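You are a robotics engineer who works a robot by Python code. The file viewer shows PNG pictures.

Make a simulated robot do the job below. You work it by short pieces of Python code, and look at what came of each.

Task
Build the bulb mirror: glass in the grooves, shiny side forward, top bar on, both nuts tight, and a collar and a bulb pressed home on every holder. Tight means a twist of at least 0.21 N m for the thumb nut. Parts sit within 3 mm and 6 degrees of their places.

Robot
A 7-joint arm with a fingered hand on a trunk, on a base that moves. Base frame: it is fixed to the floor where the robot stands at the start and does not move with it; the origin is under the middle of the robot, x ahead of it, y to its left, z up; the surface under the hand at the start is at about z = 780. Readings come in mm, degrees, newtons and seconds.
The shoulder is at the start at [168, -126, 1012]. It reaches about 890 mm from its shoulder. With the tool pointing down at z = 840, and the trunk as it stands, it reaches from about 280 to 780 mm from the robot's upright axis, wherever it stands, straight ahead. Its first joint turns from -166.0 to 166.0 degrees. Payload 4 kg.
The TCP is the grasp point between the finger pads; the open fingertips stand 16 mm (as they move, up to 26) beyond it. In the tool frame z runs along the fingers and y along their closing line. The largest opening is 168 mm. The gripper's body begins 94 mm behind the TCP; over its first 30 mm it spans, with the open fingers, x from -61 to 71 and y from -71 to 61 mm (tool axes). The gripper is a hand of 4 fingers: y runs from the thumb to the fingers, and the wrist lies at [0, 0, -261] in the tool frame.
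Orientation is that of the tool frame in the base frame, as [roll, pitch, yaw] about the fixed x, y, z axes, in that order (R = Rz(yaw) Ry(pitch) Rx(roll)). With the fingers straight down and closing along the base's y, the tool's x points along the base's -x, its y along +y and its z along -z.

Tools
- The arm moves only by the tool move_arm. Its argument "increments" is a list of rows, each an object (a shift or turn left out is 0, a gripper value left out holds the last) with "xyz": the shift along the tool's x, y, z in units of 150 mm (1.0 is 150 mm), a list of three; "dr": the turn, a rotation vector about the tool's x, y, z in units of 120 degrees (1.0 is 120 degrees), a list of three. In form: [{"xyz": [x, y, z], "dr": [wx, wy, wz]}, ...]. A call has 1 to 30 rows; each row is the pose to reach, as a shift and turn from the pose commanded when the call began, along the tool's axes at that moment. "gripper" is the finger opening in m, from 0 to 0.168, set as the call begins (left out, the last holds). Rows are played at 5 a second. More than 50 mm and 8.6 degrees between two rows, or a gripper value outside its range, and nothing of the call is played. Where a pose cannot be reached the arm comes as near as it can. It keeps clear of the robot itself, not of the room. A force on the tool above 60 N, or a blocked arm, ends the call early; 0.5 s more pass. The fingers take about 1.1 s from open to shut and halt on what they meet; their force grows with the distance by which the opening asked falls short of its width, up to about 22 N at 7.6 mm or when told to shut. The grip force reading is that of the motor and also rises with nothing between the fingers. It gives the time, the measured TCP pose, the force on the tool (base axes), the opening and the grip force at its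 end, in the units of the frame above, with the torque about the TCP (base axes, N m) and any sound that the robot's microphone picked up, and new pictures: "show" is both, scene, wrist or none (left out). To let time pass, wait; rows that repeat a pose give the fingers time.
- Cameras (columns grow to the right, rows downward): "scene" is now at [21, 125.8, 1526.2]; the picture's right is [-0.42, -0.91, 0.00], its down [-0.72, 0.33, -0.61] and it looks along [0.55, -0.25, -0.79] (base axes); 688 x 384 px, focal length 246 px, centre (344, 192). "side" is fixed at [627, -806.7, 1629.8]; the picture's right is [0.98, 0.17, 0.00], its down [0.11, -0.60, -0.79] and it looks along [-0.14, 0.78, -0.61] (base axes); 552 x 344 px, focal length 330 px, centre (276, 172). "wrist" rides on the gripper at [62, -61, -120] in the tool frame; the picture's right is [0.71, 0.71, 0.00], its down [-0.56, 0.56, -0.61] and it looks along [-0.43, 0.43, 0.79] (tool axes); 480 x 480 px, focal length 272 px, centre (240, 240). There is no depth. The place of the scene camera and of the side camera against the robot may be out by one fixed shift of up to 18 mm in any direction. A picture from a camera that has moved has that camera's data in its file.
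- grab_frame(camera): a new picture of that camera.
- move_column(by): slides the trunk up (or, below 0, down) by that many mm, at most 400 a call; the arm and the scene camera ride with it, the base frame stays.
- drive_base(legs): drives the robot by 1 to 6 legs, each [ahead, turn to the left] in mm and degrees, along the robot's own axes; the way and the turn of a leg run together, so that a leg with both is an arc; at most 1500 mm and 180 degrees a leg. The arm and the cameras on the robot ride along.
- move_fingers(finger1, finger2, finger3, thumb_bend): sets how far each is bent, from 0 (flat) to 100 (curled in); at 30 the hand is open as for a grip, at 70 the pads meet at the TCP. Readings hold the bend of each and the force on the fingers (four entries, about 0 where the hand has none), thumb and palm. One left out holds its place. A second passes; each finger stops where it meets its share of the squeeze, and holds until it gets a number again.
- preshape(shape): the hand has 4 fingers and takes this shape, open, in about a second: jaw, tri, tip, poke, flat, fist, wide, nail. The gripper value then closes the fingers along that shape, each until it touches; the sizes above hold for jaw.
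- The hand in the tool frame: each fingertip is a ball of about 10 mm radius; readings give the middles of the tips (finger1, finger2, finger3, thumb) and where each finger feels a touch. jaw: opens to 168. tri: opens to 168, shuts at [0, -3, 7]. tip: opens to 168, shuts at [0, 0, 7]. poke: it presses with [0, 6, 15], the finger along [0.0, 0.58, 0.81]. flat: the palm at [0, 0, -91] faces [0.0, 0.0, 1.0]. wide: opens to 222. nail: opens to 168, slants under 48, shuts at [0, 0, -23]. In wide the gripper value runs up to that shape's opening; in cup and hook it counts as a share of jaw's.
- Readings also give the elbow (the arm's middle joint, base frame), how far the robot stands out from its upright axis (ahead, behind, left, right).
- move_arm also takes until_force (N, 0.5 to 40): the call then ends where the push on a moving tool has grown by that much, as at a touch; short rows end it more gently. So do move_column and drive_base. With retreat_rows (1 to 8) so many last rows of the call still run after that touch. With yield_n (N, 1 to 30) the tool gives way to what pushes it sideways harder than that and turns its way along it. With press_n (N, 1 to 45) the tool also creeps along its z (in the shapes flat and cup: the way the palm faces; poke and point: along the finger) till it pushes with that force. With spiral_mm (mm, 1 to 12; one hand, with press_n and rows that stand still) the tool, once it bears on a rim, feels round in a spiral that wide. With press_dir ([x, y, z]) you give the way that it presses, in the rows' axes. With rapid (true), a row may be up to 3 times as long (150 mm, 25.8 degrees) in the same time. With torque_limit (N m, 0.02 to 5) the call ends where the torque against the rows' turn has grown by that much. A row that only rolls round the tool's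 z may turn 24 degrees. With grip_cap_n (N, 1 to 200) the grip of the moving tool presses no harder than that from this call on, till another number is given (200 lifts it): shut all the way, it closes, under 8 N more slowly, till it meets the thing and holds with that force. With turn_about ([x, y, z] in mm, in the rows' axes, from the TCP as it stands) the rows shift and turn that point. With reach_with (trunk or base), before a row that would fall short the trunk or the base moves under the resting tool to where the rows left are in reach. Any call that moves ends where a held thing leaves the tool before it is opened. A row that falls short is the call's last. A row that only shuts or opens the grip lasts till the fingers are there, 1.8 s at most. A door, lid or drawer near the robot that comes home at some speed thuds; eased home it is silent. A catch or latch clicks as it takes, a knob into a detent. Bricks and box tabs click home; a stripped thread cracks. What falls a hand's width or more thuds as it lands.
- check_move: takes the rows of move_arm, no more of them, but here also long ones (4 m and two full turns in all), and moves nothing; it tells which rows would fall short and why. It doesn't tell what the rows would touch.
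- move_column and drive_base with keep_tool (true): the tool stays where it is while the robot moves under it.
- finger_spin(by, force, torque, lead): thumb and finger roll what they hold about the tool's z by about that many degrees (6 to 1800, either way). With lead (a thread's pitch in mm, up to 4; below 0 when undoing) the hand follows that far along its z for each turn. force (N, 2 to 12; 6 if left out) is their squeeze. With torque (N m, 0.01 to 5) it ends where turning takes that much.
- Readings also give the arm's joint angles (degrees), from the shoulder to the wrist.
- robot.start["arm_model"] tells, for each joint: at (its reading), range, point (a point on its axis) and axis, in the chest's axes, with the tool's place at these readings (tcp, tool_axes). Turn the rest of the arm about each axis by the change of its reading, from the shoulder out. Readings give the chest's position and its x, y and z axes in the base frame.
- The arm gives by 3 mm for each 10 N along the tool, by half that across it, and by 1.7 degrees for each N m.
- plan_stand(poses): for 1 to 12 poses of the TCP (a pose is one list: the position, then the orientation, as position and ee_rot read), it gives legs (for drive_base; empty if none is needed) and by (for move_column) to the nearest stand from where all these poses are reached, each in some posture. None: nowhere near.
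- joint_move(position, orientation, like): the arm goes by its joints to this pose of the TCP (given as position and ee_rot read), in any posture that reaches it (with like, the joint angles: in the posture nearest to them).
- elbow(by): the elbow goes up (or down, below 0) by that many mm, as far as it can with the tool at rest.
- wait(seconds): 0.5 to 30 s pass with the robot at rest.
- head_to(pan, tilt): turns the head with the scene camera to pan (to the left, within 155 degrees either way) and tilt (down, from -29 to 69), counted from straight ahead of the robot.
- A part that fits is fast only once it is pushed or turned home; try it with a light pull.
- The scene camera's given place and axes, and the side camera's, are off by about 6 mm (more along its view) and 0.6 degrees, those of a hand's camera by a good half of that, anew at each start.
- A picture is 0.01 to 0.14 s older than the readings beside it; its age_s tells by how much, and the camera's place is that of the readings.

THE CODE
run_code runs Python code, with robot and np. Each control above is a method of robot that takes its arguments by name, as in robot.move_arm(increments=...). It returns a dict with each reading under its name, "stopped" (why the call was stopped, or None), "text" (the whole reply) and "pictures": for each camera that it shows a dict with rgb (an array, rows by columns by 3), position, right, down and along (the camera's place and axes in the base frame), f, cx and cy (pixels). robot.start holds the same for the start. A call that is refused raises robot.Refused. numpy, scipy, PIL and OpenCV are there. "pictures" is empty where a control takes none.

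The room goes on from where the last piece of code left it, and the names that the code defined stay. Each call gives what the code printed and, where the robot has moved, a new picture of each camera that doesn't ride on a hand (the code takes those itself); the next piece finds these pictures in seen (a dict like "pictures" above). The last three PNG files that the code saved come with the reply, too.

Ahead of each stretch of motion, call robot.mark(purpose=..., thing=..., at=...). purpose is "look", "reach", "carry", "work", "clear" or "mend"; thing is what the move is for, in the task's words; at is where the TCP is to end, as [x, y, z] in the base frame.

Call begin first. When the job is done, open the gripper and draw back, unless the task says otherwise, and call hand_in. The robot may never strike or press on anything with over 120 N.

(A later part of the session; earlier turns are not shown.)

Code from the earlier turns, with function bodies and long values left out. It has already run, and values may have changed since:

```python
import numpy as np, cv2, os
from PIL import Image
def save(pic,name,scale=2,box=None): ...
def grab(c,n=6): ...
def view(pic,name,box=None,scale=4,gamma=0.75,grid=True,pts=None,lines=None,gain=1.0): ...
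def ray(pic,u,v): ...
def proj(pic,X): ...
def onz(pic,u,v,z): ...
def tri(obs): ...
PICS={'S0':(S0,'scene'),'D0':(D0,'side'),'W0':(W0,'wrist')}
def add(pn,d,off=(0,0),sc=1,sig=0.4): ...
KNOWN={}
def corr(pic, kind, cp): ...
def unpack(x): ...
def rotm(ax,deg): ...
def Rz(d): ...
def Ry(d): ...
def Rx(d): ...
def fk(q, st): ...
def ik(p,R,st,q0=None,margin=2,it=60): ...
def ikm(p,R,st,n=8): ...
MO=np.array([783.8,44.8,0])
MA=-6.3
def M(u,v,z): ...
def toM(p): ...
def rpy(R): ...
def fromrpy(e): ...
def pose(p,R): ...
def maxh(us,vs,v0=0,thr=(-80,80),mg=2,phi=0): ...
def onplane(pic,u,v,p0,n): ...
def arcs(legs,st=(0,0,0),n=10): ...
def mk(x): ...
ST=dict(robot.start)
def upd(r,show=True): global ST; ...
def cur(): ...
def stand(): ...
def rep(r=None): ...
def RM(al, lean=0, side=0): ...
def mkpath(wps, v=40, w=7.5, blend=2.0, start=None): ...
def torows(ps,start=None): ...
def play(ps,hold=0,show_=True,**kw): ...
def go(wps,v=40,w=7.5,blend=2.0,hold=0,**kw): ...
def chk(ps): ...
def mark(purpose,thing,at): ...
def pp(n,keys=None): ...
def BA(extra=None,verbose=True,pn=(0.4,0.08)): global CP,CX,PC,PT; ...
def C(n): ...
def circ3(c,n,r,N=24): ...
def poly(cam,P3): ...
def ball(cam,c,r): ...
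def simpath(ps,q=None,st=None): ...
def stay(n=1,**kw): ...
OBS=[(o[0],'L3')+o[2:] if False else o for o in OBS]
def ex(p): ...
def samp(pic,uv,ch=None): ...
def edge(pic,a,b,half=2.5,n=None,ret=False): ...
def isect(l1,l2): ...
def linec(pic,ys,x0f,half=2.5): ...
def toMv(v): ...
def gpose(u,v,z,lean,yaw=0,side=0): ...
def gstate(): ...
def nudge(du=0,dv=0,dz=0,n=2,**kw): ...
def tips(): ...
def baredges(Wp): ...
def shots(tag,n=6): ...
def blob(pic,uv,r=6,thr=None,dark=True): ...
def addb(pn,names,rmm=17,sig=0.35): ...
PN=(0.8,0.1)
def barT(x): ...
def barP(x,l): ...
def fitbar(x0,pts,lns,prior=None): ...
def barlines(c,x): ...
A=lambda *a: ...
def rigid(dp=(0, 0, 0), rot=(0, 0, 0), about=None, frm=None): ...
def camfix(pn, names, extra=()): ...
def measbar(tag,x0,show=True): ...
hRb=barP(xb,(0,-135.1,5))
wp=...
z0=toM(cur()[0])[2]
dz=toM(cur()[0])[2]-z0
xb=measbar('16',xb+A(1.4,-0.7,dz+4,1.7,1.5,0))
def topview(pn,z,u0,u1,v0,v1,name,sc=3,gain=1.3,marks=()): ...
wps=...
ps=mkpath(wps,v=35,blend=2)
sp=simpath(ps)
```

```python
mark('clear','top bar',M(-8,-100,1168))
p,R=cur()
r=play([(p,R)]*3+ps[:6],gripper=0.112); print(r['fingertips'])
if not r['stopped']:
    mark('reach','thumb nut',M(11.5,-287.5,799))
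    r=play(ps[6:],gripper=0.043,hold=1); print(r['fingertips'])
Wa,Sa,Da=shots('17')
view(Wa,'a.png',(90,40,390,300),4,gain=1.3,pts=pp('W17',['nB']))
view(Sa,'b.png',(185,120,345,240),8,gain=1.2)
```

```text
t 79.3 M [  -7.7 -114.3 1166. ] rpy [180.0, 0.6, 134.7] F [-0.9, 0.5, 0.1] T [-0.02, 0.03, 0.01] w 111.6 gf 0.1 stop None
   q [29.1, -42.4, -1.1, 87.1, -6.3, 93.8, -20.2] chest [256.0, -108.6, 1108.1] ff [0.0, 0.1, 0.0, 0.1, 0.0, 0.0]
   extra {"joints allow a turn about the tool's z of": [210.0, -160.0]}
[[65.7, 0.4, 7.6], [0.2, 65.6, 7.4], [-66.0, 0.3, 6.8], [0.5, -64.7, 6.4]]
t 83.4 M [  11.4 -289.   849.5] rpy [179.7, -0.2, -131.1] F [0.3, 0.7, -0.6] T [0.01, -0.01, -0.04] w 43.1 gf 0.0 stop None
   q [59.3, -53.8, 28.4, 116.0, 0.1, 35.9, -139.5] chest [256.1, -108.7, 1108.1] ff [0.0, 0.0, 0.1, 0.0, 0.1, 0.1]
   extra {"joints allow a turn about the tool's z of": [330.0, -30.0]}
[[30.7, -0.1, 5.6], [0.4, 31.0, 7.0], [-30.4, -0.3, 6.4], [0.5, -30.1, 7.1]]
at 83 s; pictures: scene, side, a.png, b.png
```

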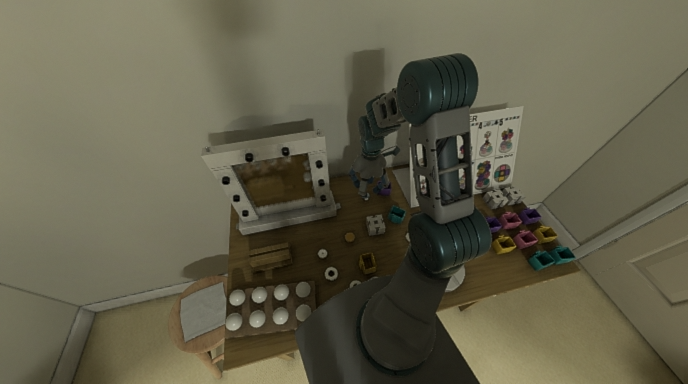

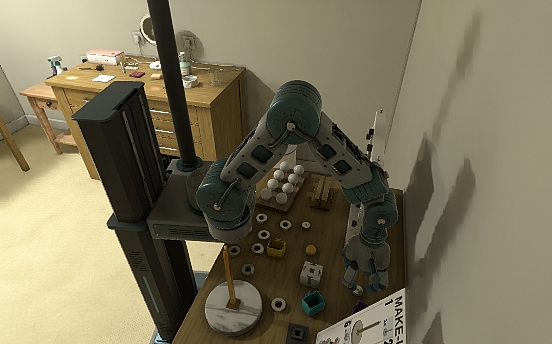

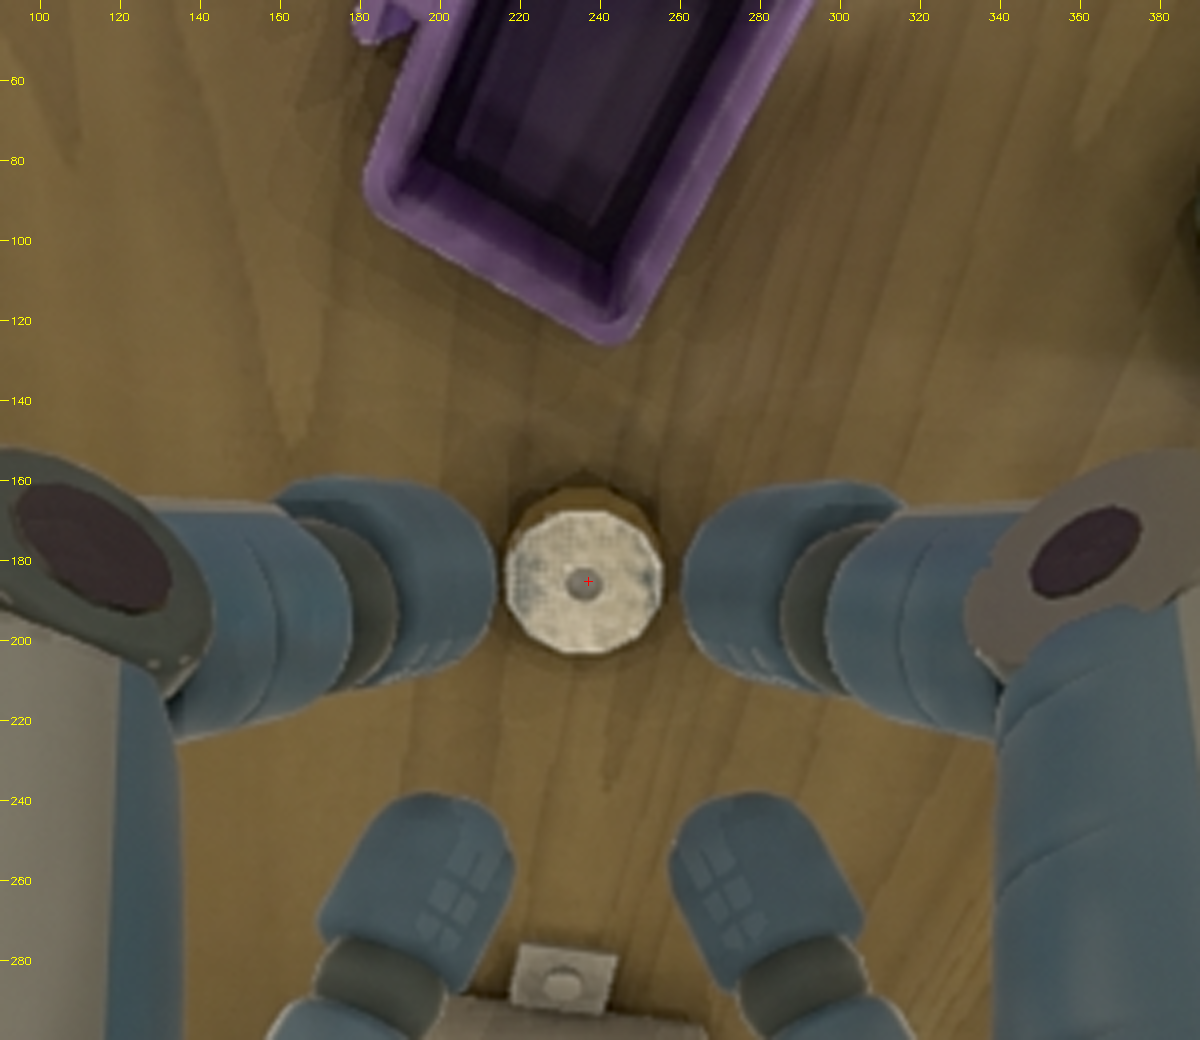

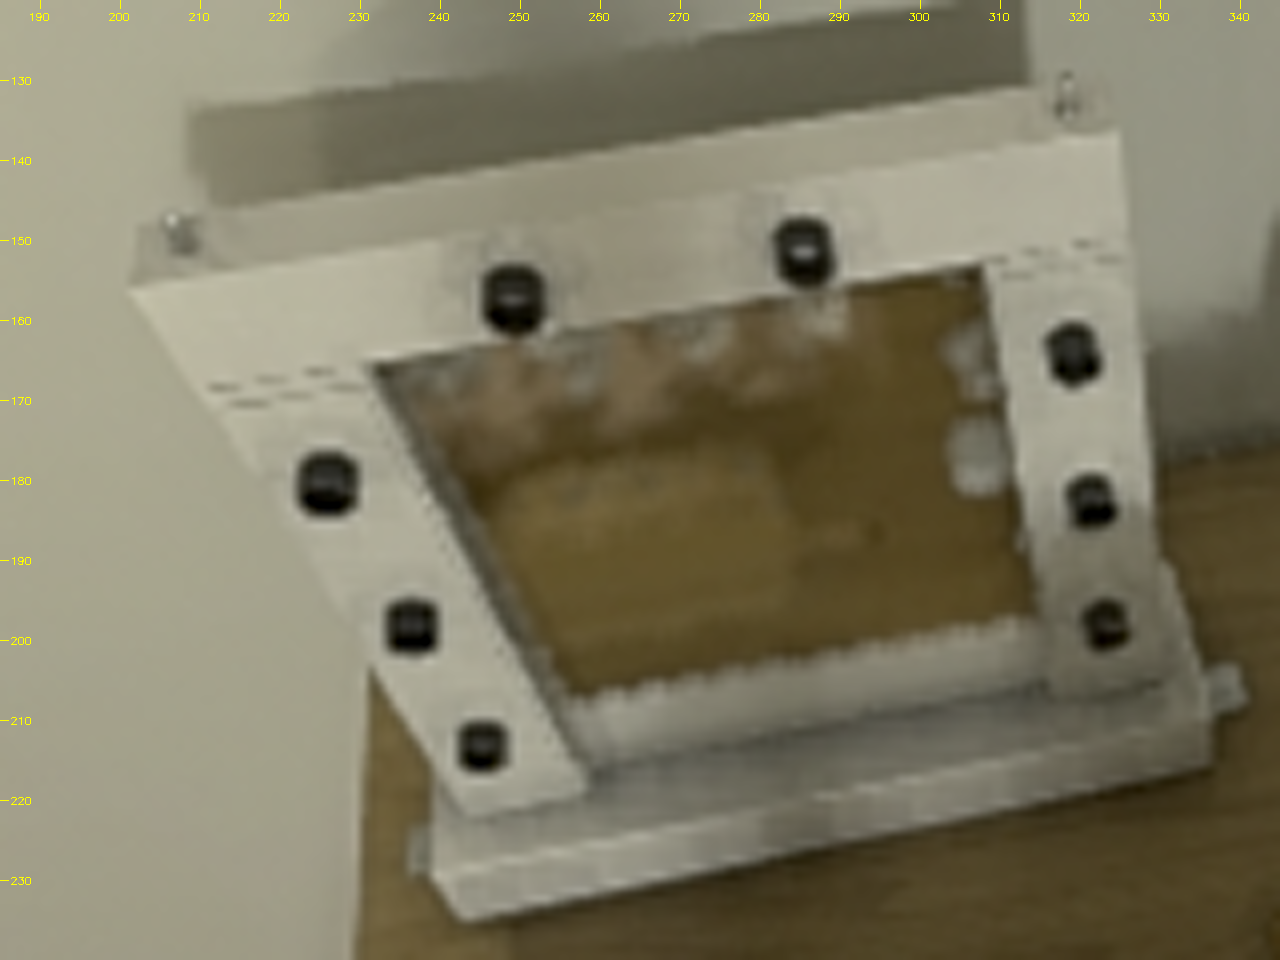

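```python
add('W17',dict(nB=(584,584)),(90,40),4,0.4)
addb('S17',['R1','R2','R3','L1','L2','L3'])
BA(ex,pn=PN,verbose=False)
nb=toM(PT['nB']); print(nb, toMv(C('W17')['position']-corr(Wa,'wrist',CP)['position']))
def truepos(pn):
    return cur()[0]+C(pn)['position']-corr(PICS[pn][0],'wrist',CP)['position'],cur()[1]
st0=truepos('W17')
ps=mkpath([(M(nb[0],nb[1],808),RM(280),15)],blend=1.5,start=st0)
r=upd(robot.move_arm(increments=torows(ps,st0)))
r=nudge(0,0,-14,n=7,until_force=3); print(ST.get('touch'),tips())
Wa=grab('wrist',3); view(Wa,'a.png',(140,140,340,300),5,gain=1.3)
```

```text
S17 R1 [-0.   0.2]
S17 R2 [0.  0.4]
S17 R3 [-0.   0.1]
S17 L1 [0.1 0.3]
S17 L2 [0.  0.1]
S17 L3 [0.  0.1]
[  11.7 -287.3  795.6] [-0.2 -0.1 -0.1]
t 84.9 M [  12.3 -285.9  810.3] rpy [-179.8, -0.1, -131.1] F [-0.1, -0.3, 0.0] T [-0.01, 0.0, -0.01] w 43.1 gf 0.1 stop None
   q [61.0, -56.5, 35.8, 114.1, 0.3, 30.0, -138.6] chest [256.0, -108.7, 1107.9] ff [0.0, 0.0, 0.1, 0.1, 0.0, 0.0]
   extra {"joints allow a turn about the tool's z of": [330.0, -30.0]}
t 87.0 M [  13.6 -285.9  798.9] rpy [-179.8, -0.1, -131.1] F [0.1, 0.1, -0.6] T [0.0, -0.02, 0.0] w 43.4 gf 0.1 stop stopped in row 7: the force on the tool changed by as much as was asked; the commanded pose now lies on the row's line, as far along as the tool got
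   q [60.8, -56.2, 37.6, 113.9, 0.3, 28.4, -138.8] chest [256.1, -108.7, 1107.8] ff [0.0, 0.1, 0.0, 0.0, 0.0, 0.0]
   extra {"joints allow a turn about the tool's z of": [330.0, -30.0], 'stopped in row 7': "the force on the tool changed by as much as was asked; the commanded pose now lies on the row's line, as far along as the tool got"}
None [[  -3.9 -311.2  793.4]
 [ -12.1 -268.6  791.8]
 [  31.2 -261.2  792.4]
 [  38.  -303.6  791.9]]
at 87 s; pictures: scene, side, a.png
```

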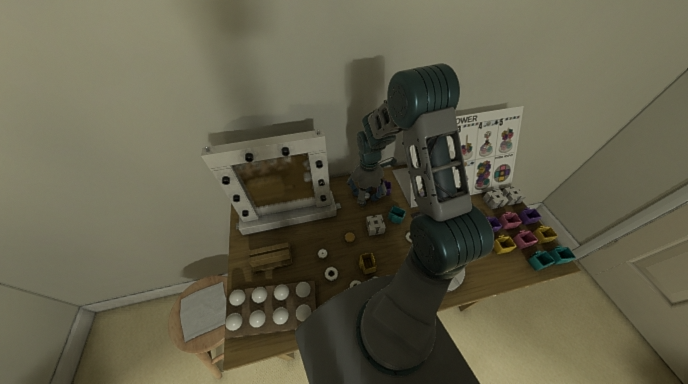

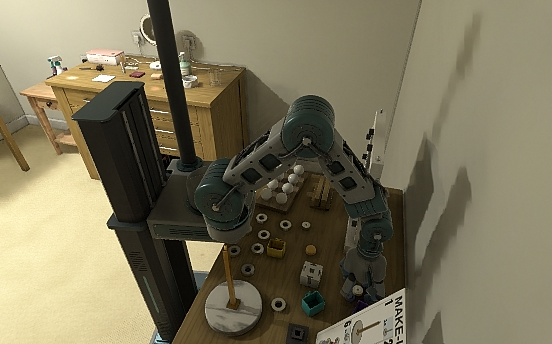

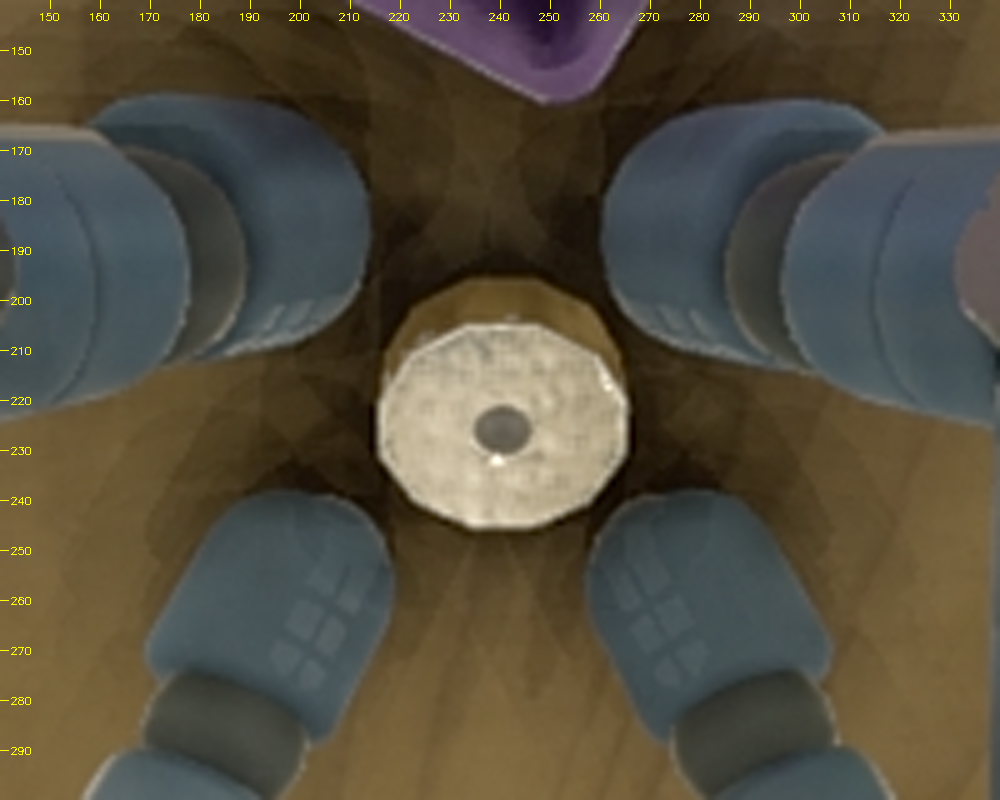

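```python
r=stay(2,gripper=0.0); print(r['fingertips'])
mark('carry','thumb nut',M(-2.9,-133.4,1160))
r=nudge(0,0,24,n=3); print(r['fingertips'])
WN=grab('wrist',4); view(WN,'a.png',(180,160,300,290),8,gain=1.3)
Da=grab('side',4); view(Da,'b.png',(330,240,400,320),12,gain=1.3)
```

```text
t 88.5 M [  12.5 -286.9  800.9] rpy [-179.8, -0.1, -131.1] F [-0.5, 0.6, -0.4] T [0.04, -0.02, 0.01] w 21.5 gf 15.1 stop None
   q [60.8, -56.2, 37.4, 113.9, 0.3, 28.6, -138.8] chest [256.1, -108.7, 1107.9] ff [12.8, 13.2, 9.7, 0.0, 12.6, 0.0]
   extra {'mean force': [0.12, -0.14, 0.15], 'touch': [[15.9, 2.2, 5.3], [2.4, 16.3, 7.7], [-11.2, 2.3, 5.7], [1.9, -11.9, 7.2]], "joints allow a turn about the tool's z of": [330.0, -30.0]}
[[23.4, 0.5, 6.3], [-0.2, 22.0, 6.8], [-18.4, -0.5, 5.8], [0.7, -18.8, 7.1]]
t 89.6 M [  12.6 -287.1  821.7] rpy [-179.8, -0.1, -131.1] F [0.7, 0.0, -0.9] T [0.01, 0.01, 0.01] w 22.1 gf 15.0 stop None
   q [60.9, -56.2, 33.5, 114.6, 0.3, 31.8, -138.8] chest [256.1, -108.7, 1107.9] ff [14.3, 15.5, 11.0, 0.0, 14.5, 0.0]
   extra {'touch': [[15.5, 2.4, 6.0], [1.6, 16.4, 7.6], [-12.7, 2.3, 5.3], [2.1, -11.9, 5.8]], "joints allow a turn about the tool's z of": [330.0, -30.0]}
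[[23.4, 0.5, 6.3], [-0.2, 22.0, 6.8], [-18.4, -0.5, 5.8], [0.2, -17.7, 6.4]]
at 90 s; pictures: scene, side, a.png, b.png
```

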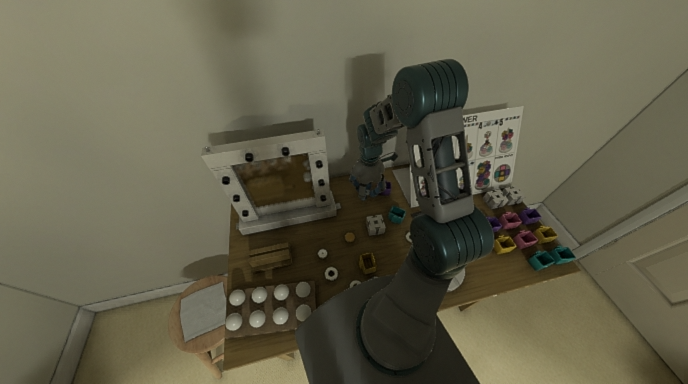

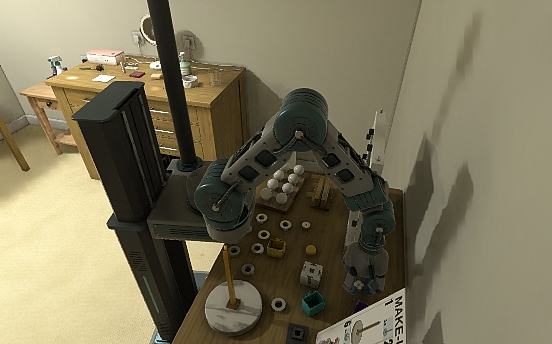

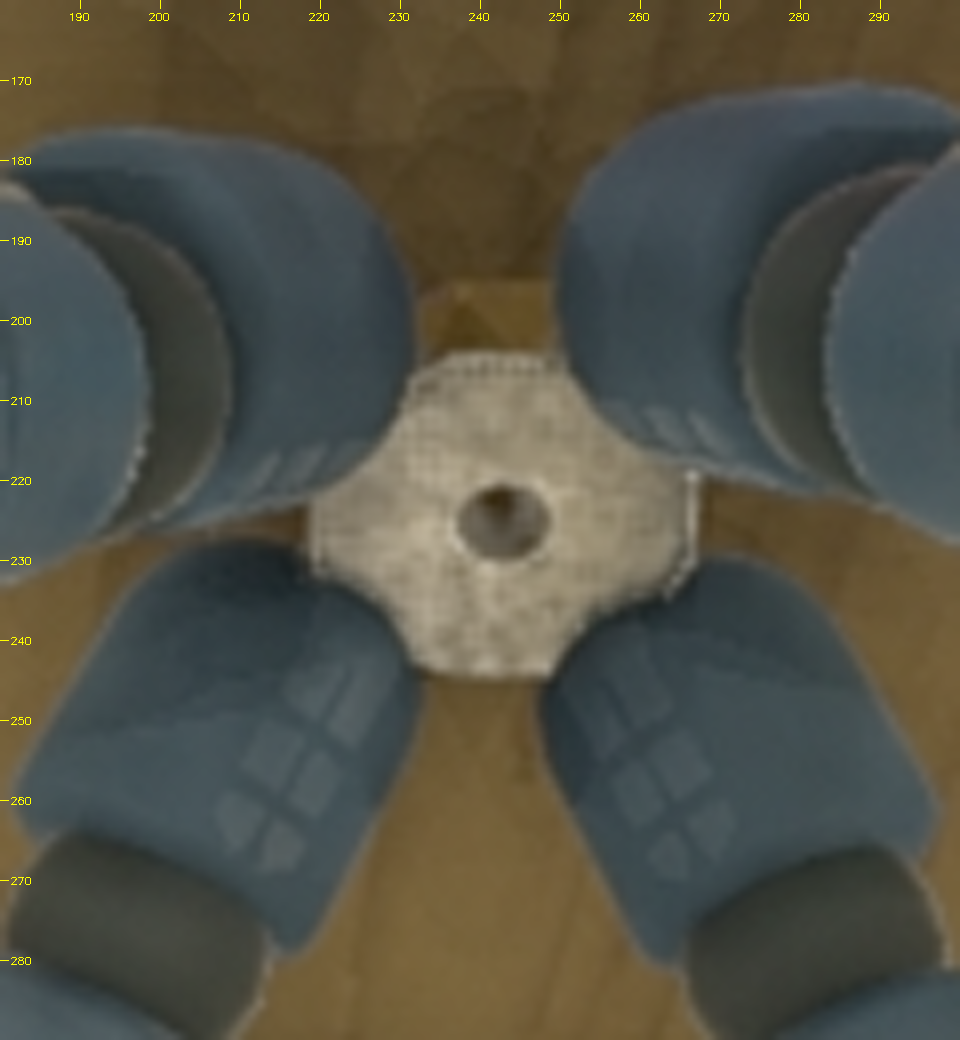

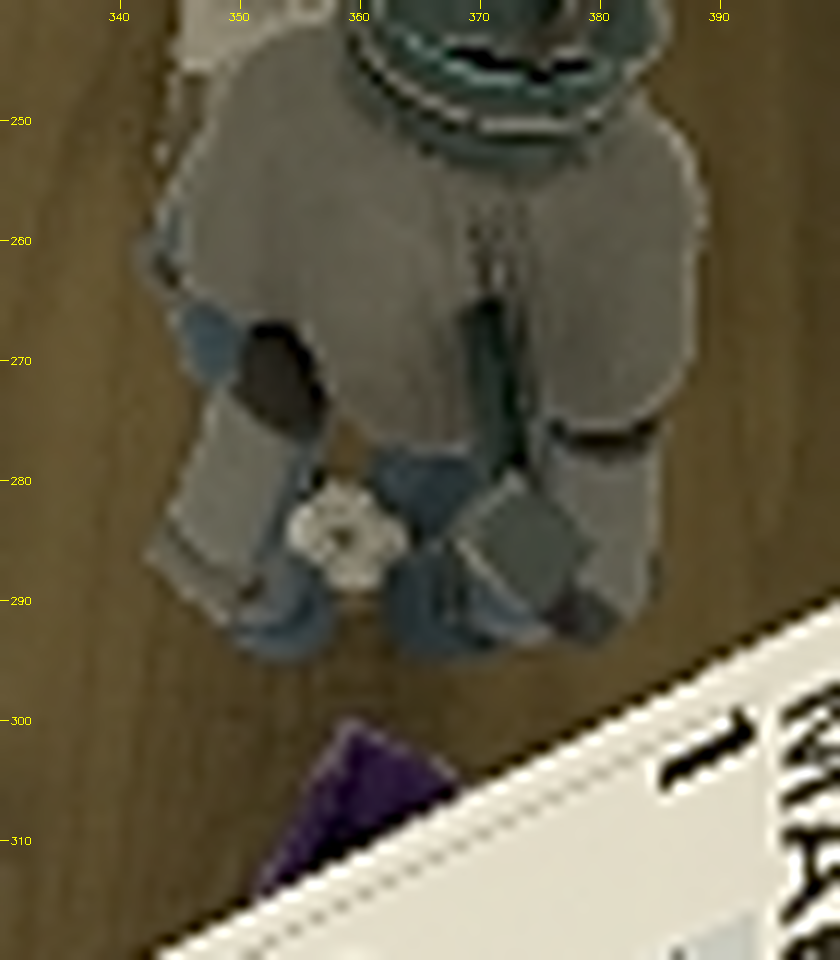

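```python
def toolcam():
    p,R=cur(); c=corr(robot.grab_frame(camera='wrist')['pictures']['wrist'],'wrist',CP)
    q=dict(c); q['position']=R.T@(c['position']-p)
    for a in ('right','down','along'): q[a]=R.T@c[a]
    return q
TC=toolcam(); print(TC['position'],TC['along']*100)
for z in (3,4,5): print(onz(TC,243,225.2,z))
nt=np.array([2.2,2.2,16.])
sR=toM(PT['sR']); sL=toM(PT['sL']); print(sR,sL)
def held(loc,u,v,z,R): return M(u,v,z)-R@loc,R
RN=RM(322)
ps=mkpath([(M(12,-286,1060),RM(295)),(M(3,-225,1170),RM(312)),held(nt,sR[0],sR[1]-25,1180,RN),held(nt,sR[0],sR[1],1174,RN)+(15,)],v=38,blend=2.5)
print(len(ps)); chk(ps)
r=play(ps,hold=1)
Wa,Sa,Da=shots('18',4)
view(Wa,'a.png',(0,0,480,300),2.7,gain=1.2,pts=pp('W18',['sR','sL','L1','R1']))
view(Wa,'b.png',(205,150,275,250),12,gain=1.3,pts=pp('W18',['sR']))
view(Da,'c.png',(350,120,410,190),14,gain=1.2)
```

```text
[  61.7  -61.5 -121.8] [-43.2  44.   78.7]
[1.8 2.  3. ]
[1.4 2.5 4. ]
[0.9 3.  5. ]
[  -2.8 -133.2 1138.8] [  -3.3  137.2 1138.8]
16
every row is in reach
fingertips at the last pose, as now bent (base frame): [[769.0, -108.0, 1187.0], [746.0, -85.0, 1186.0], [768.0, -67.0, 1187.0], [786.0, -84.0, 1187.0]]
t 93.5 M [  -1.1 -129.  1193.4] rpy [179.9, 0.1, -89.6] F [-0.3, -0.6, -1.3] T [0.0, -0.03, -0.03] w 22.1 gf 21.9 stop None
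   q [44.8, -61.2, 9.1, 69.3, 0.4, 101.7, -159.5] chest [256.1, -108.6, 1107.6] ff [21.4, 21.9, 16.0, 0.0, 19.1, 0.1]
   extra {'touch': [[15.8, 2.6, 5.6], [2.6, 16.2, 6.9], [-10.6, 2.2, 5.0], [2.2, -12.4, 5.8]], "joints allow a turn about the tool's z of": [350.0, -10.0]}
at 93 s; pictures: scene, side, a.png, b.png, c.png
```

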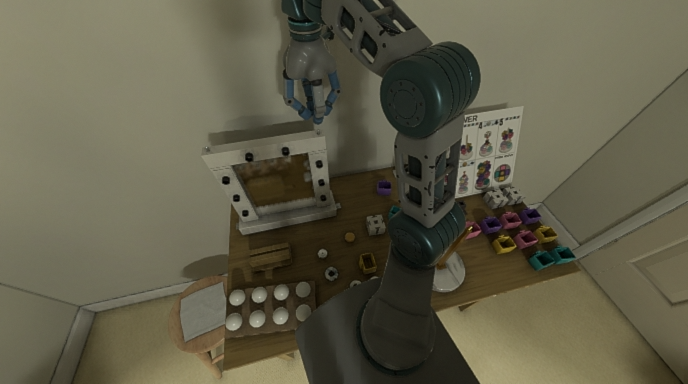

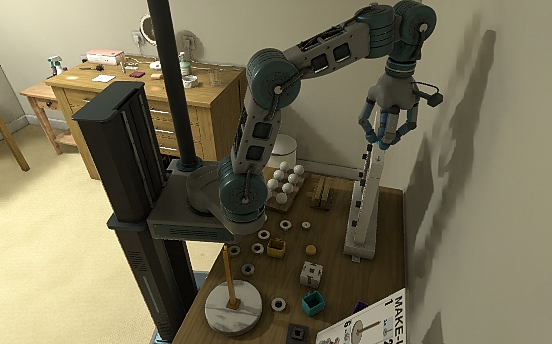

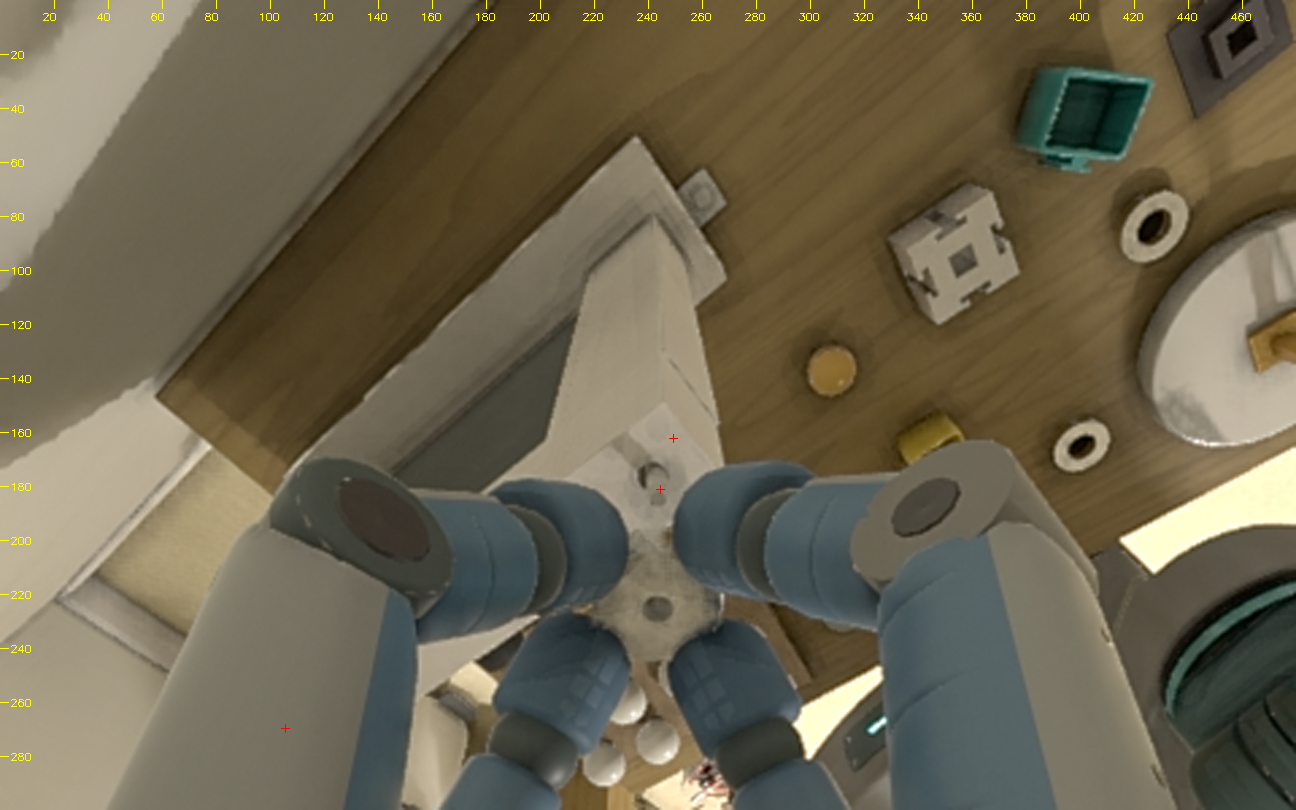

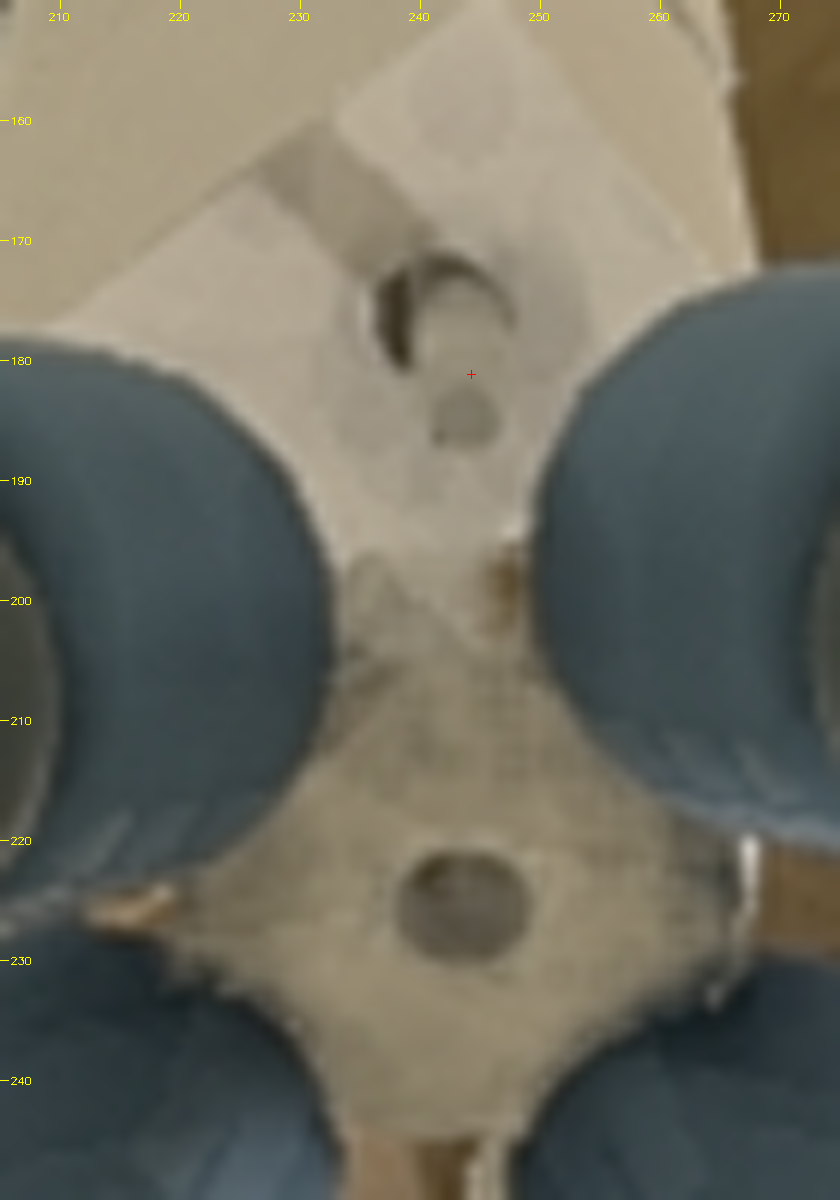

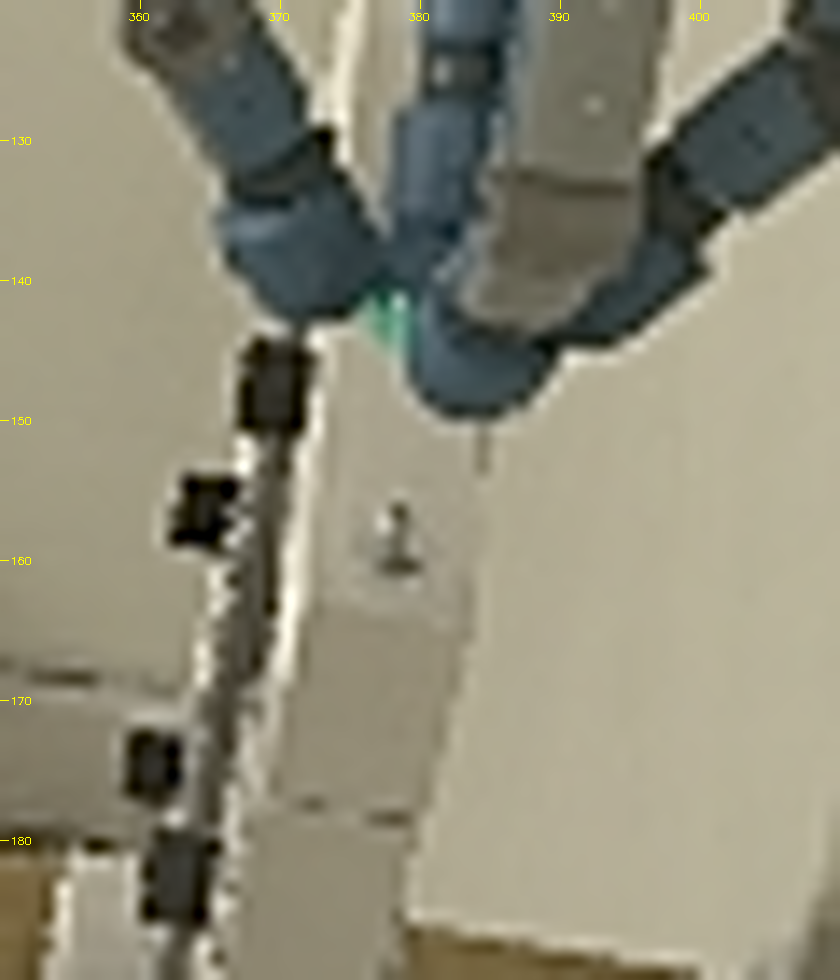

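```python
add('W18',dict(cube=(962,260),gold=(832,369),c8=(1154,226),c7=(1081,445)),(0,0),2.7,0.5)
OBS.append(('W18','sRm',243.3,176.3,0.5)); OBS.append(('W18','sRt',243.8,184.8,0.4))
KNOWN['sRm']=M(sR[0],sR[1],1127.3)
BA(ex,pn=PN,verbose=False); print(toMv(C('W18')['position']-corr(Wa,'wrist',CP)['position']), CP['wrist'])
del KNOWN['sRm']; OBS=[o for o in OBS if o[1]!='sRm']
TC=toolcam(); p,R=cur()
for z in (63,64.5,66): print('base',onz(TC,243.3,176.3,z))
for z in (49,50.5,52): print('top',onz(TC,243.8,184.8,z))
print('reading',R.T@(M(sR[0],sR[1],1127.3)-p))
for z in (3,4,5): print('nut',onz(TC,243.6,225.6,z))
```

```text
[ 0.2 -0.5 -0.2] (array([ 0.7, -0.6, -1. ]), array([-0.1,  0.3,  0. ]))
base [ 4.2  1.4 63. ]
base [ 3.8  1.9 64.5]
base [ 3.3  2.4 66. ]
top [ 4.5  1.3 49. ]
top [ 4.   1.9 50.5]
top [ 3.5  2.4 52. ]
reading [ 4.1  2.1 66.1]
nut [2.5 2.1 3. ]
nut [2.  2.6 4. ]
nut [1.5 3.1 5. ]
at 93 s; pictures: none, as the robot has not moved
```

```python
def tmove(xyzs,**kw):
    r=upd(robot.move_arm(increments=[{'xyz':[float(a)/150 for a in x]} for x in xyzs],**kw)); return r
nt=np.array([2.2,2.4,16.])
def nutpos(): p,R=cur(); return toM(p+R@nt)
mark('work','thumb nut',M(sR[0],sR[1],1144))
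r=tmove([(0.8,-0.2,8),(1.5,-0.4,20),(1.5,-0.4,28),(1.5,-0.4,30)]); print(nutpos())
e=np.r_[(sR-nutpos())[:2]*0.6,0]; e=cur()[1].T@Rz(MA)@e
r=tmove([e+[0,0,z] for z in (1,3,5,7,9,11,13,15,17)],until_force=3); print(nutpos())
Wa=grab('wrist',4); view(Wa,'b.png',(205,170,275,260),12,gain=1.3)
Da=grab('side',4); view(Da,'c.png',(350,120,410,190),14,gain=1.2)
```

```text
t 94.8 M [  -0.7 -131.9 1161.8] rpy [179.9, 0.2, -89.6] F [0.1, 0.8, -0.4] T [-0.03, 0.01, 0.0] w 22.6 gf 22.2 stop None
   q [47.5, -64.1, 8.6, 76.3, 0.8, 95.2, -159.8] chest [256.1, -108.6, 1107.6] ff [23.4, 24.3, 16.0, 0.1, 19.9, 0.0]
   extra {'touch': [[15.6, 2.2, 6.0], [1.8, 15.6, 7.0], [-10.9, 1.8, 4.6], [2.4, -12.2, 6.3]], "joints allow a turn about the tool's z of": [350.0, -10.0]}
[  -2.9 -134.3 1145.8]
t 97.1 M [  -1.2 -131.7 1149.1] rpy [179.8, 0.1, -89.5] F [-2.6, 0.6, -1.9] T [-0.02, 0.06, -0.03] w 22.4 gf 21.7 stop stopped in row 9: the force on the tool changed by as much as was asked; the commanded pose now lies on the row's line, as far along as the tool got
   q [48.3, -65.4, 8.5, 79.0, 1.3, 92.6, -159.8] chest [255.8, -108.6, 1107.5] ff [22.7, 25.0, 14.4, 0.0, 16.4, 0.0]
   extra {'touch': [[15.9, 2.7, 5.8], [2.4, 15.5, 7.2], [-12.4, 2.5, 6.3], [2.1, -12.0, 6.3]], "joints allow a turn about the tool's z of": [360.0, -10.0], 'stopped in row 9': "the force on the tool changed by as much as was asked; the commanded pose now lies on the row's line, as far along as the tool got"}
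[  -3.3 -134.2 1133.1]
at 97 s; pictures: scene, side, b.png, c.png
```

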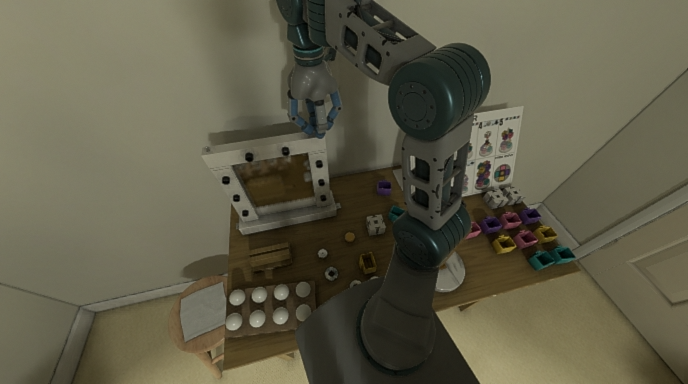

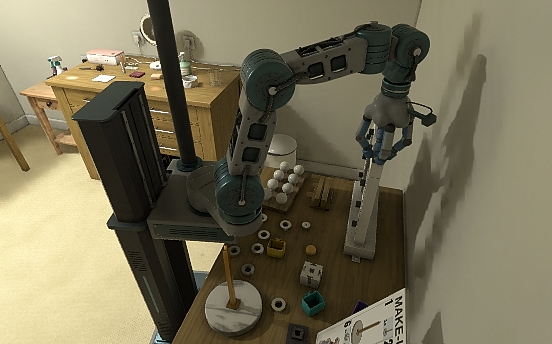

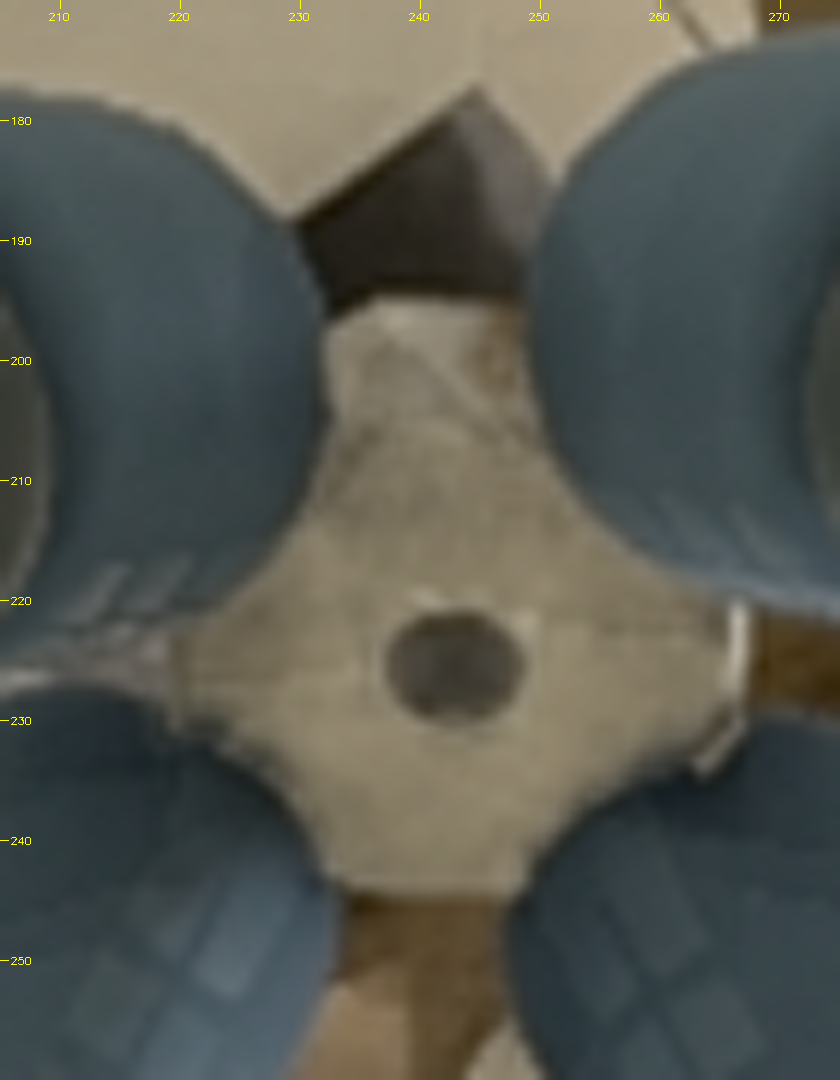

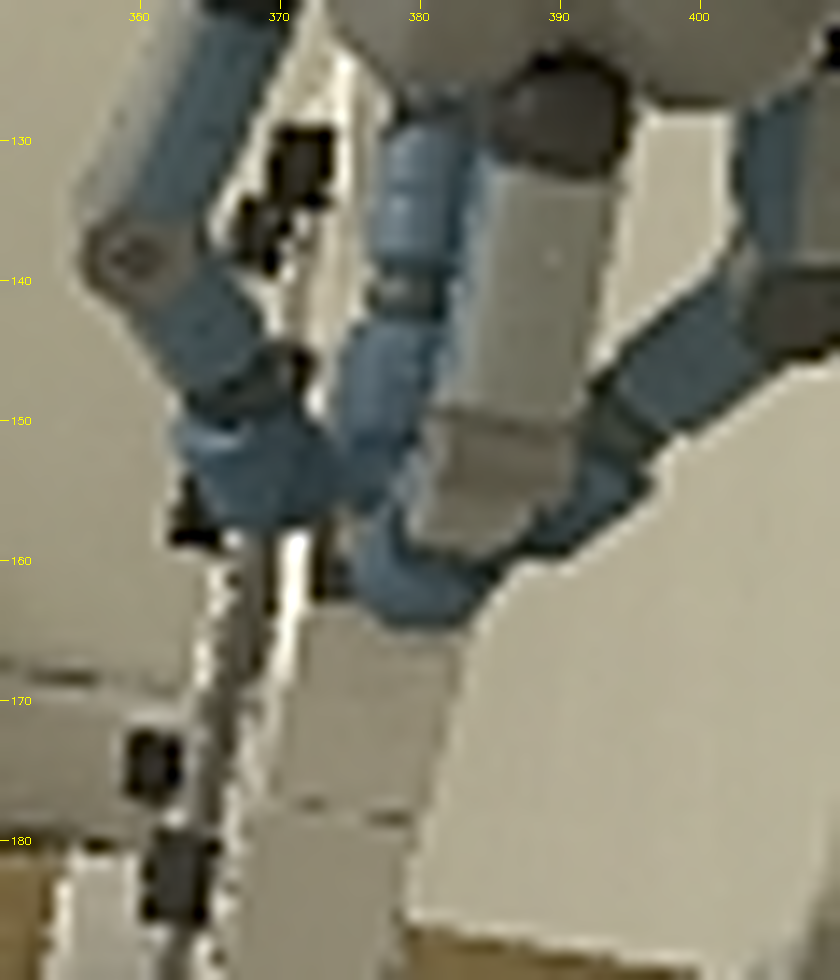

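```python
def spin(deg,step=20,about=None,**kw):
    n=int(np.ceil(abs(deg)/step)); rows=[{'xyz':[0,0,0],'dr':[0,0,float(deg*(i+1)/n/120)]} for i in range(n)]
    if about is not None: kw['turn_about']=[float(a) for a in about]
    return upd(robot.move_arm(increments=rows,**kw))
try:
    r=spin(320,20,about=[2.0,2.2,0],press_n=4,torque_limit=0.22)
except robot.Refused as e: print('refused',e)
print(nutpos())
Wa=grab('wrist',4); view(Wa,'b.png',(205,170,275,260),12,gain=1.3)
```

```text
t 100.8 M [  -3.3 -130.9 1149.2] rpy [-179.5, 0.2, -49.9] F [-1.0, -0.8, 4.6] T [-0.04, 0.0, 0.03] w 22.0 gf 22.5 stop None
   q [-3.3, -4.5, 0.0, 89.5, 66.0, 90.3, 86.5] chest [253.7, -109.9, 1107.2] ff [25.1, 26.8, 13.9, 0.0, 17.3, 0.0]
   extra {'touch': [[15.6, 1.5, 6.1], [2.2, 16.1, 6.0], [-12.1, 1.5, 5.1], [2.4, -12.1, 6.8]], "joints allow a turn about the tool's z of": [80.0, -360.0]}
[  -3.3 -134.1 1133.2]
at 101 s; pictures: scene, side, b.png
```

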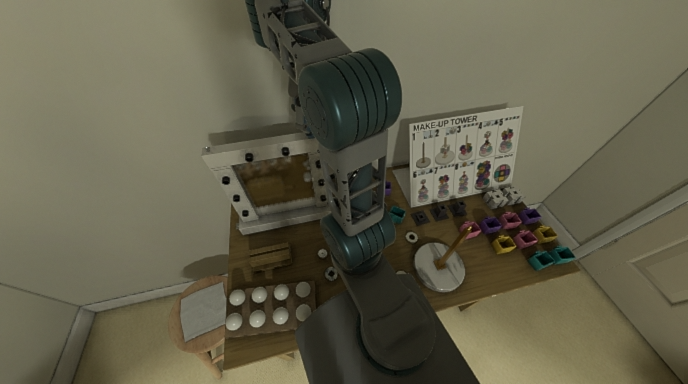

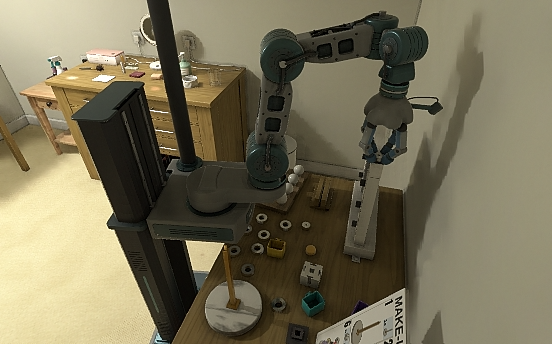

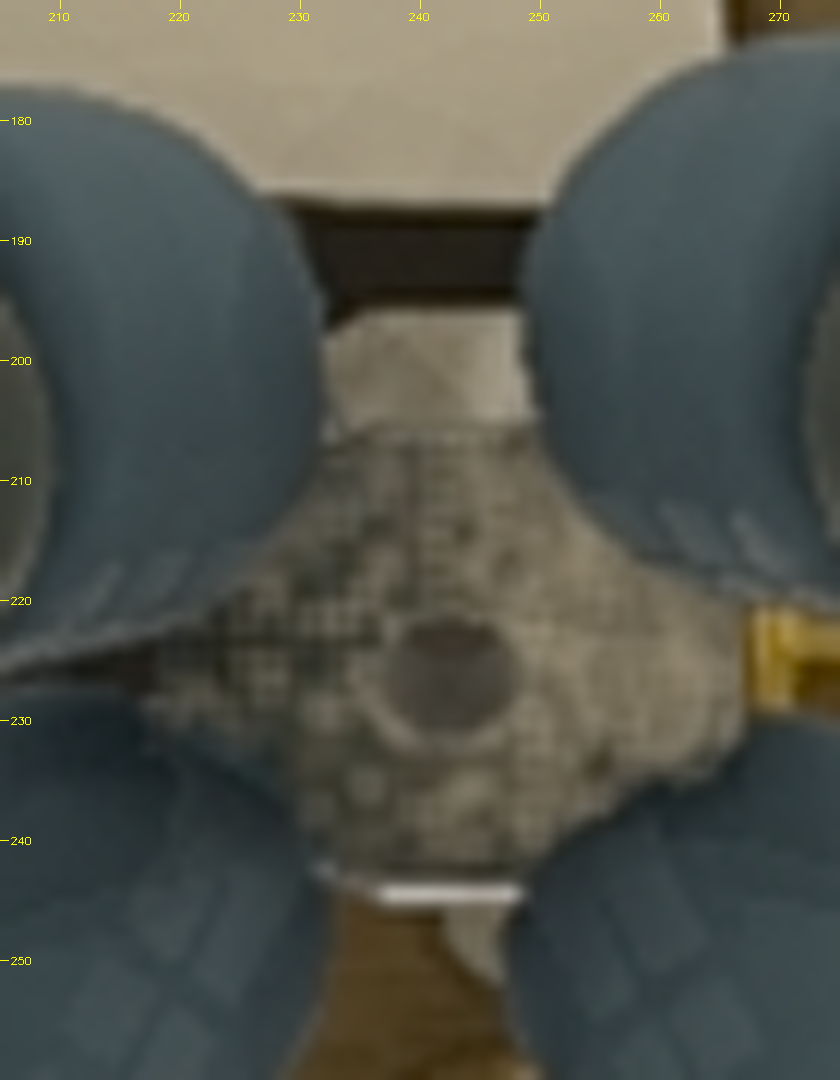

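```python
r=upd(robot.preshape(shape='tip')); print(r['fingertips'])
Wa,Sa,Da=shots('19',4)
view(Wa,'a.png',(190,160,290,260),10,gain=1.3)
view(Da,'c.png',(350,130,410,190),14,gain=1.2)
```

```text
t 101.7 M [  -2.3 -130.2 1148.2] rpy [-179.7, 0.1, -49.8] F [0.4, 1.2, 1.2] T [0.01, 0.0, 0.0] w 166.2 gf 0.0 stop None
   q [-1.6, -5.2, -3.0, 92.5, 51.3, 90.3, 100.1] chest [255.8, -109.1, 1107.2] ff [0.0, 0.0, 0.1, 0.0, 0.0, 0.0]
[[114.5, 0.2, -4.5], [-0.6, 86.3, 9.3], [-113.6, 0.0, -4.1], [-0.1, -90.9, 7.0]]
at 102 s; pictures: scene, side, a.png, c.png
```

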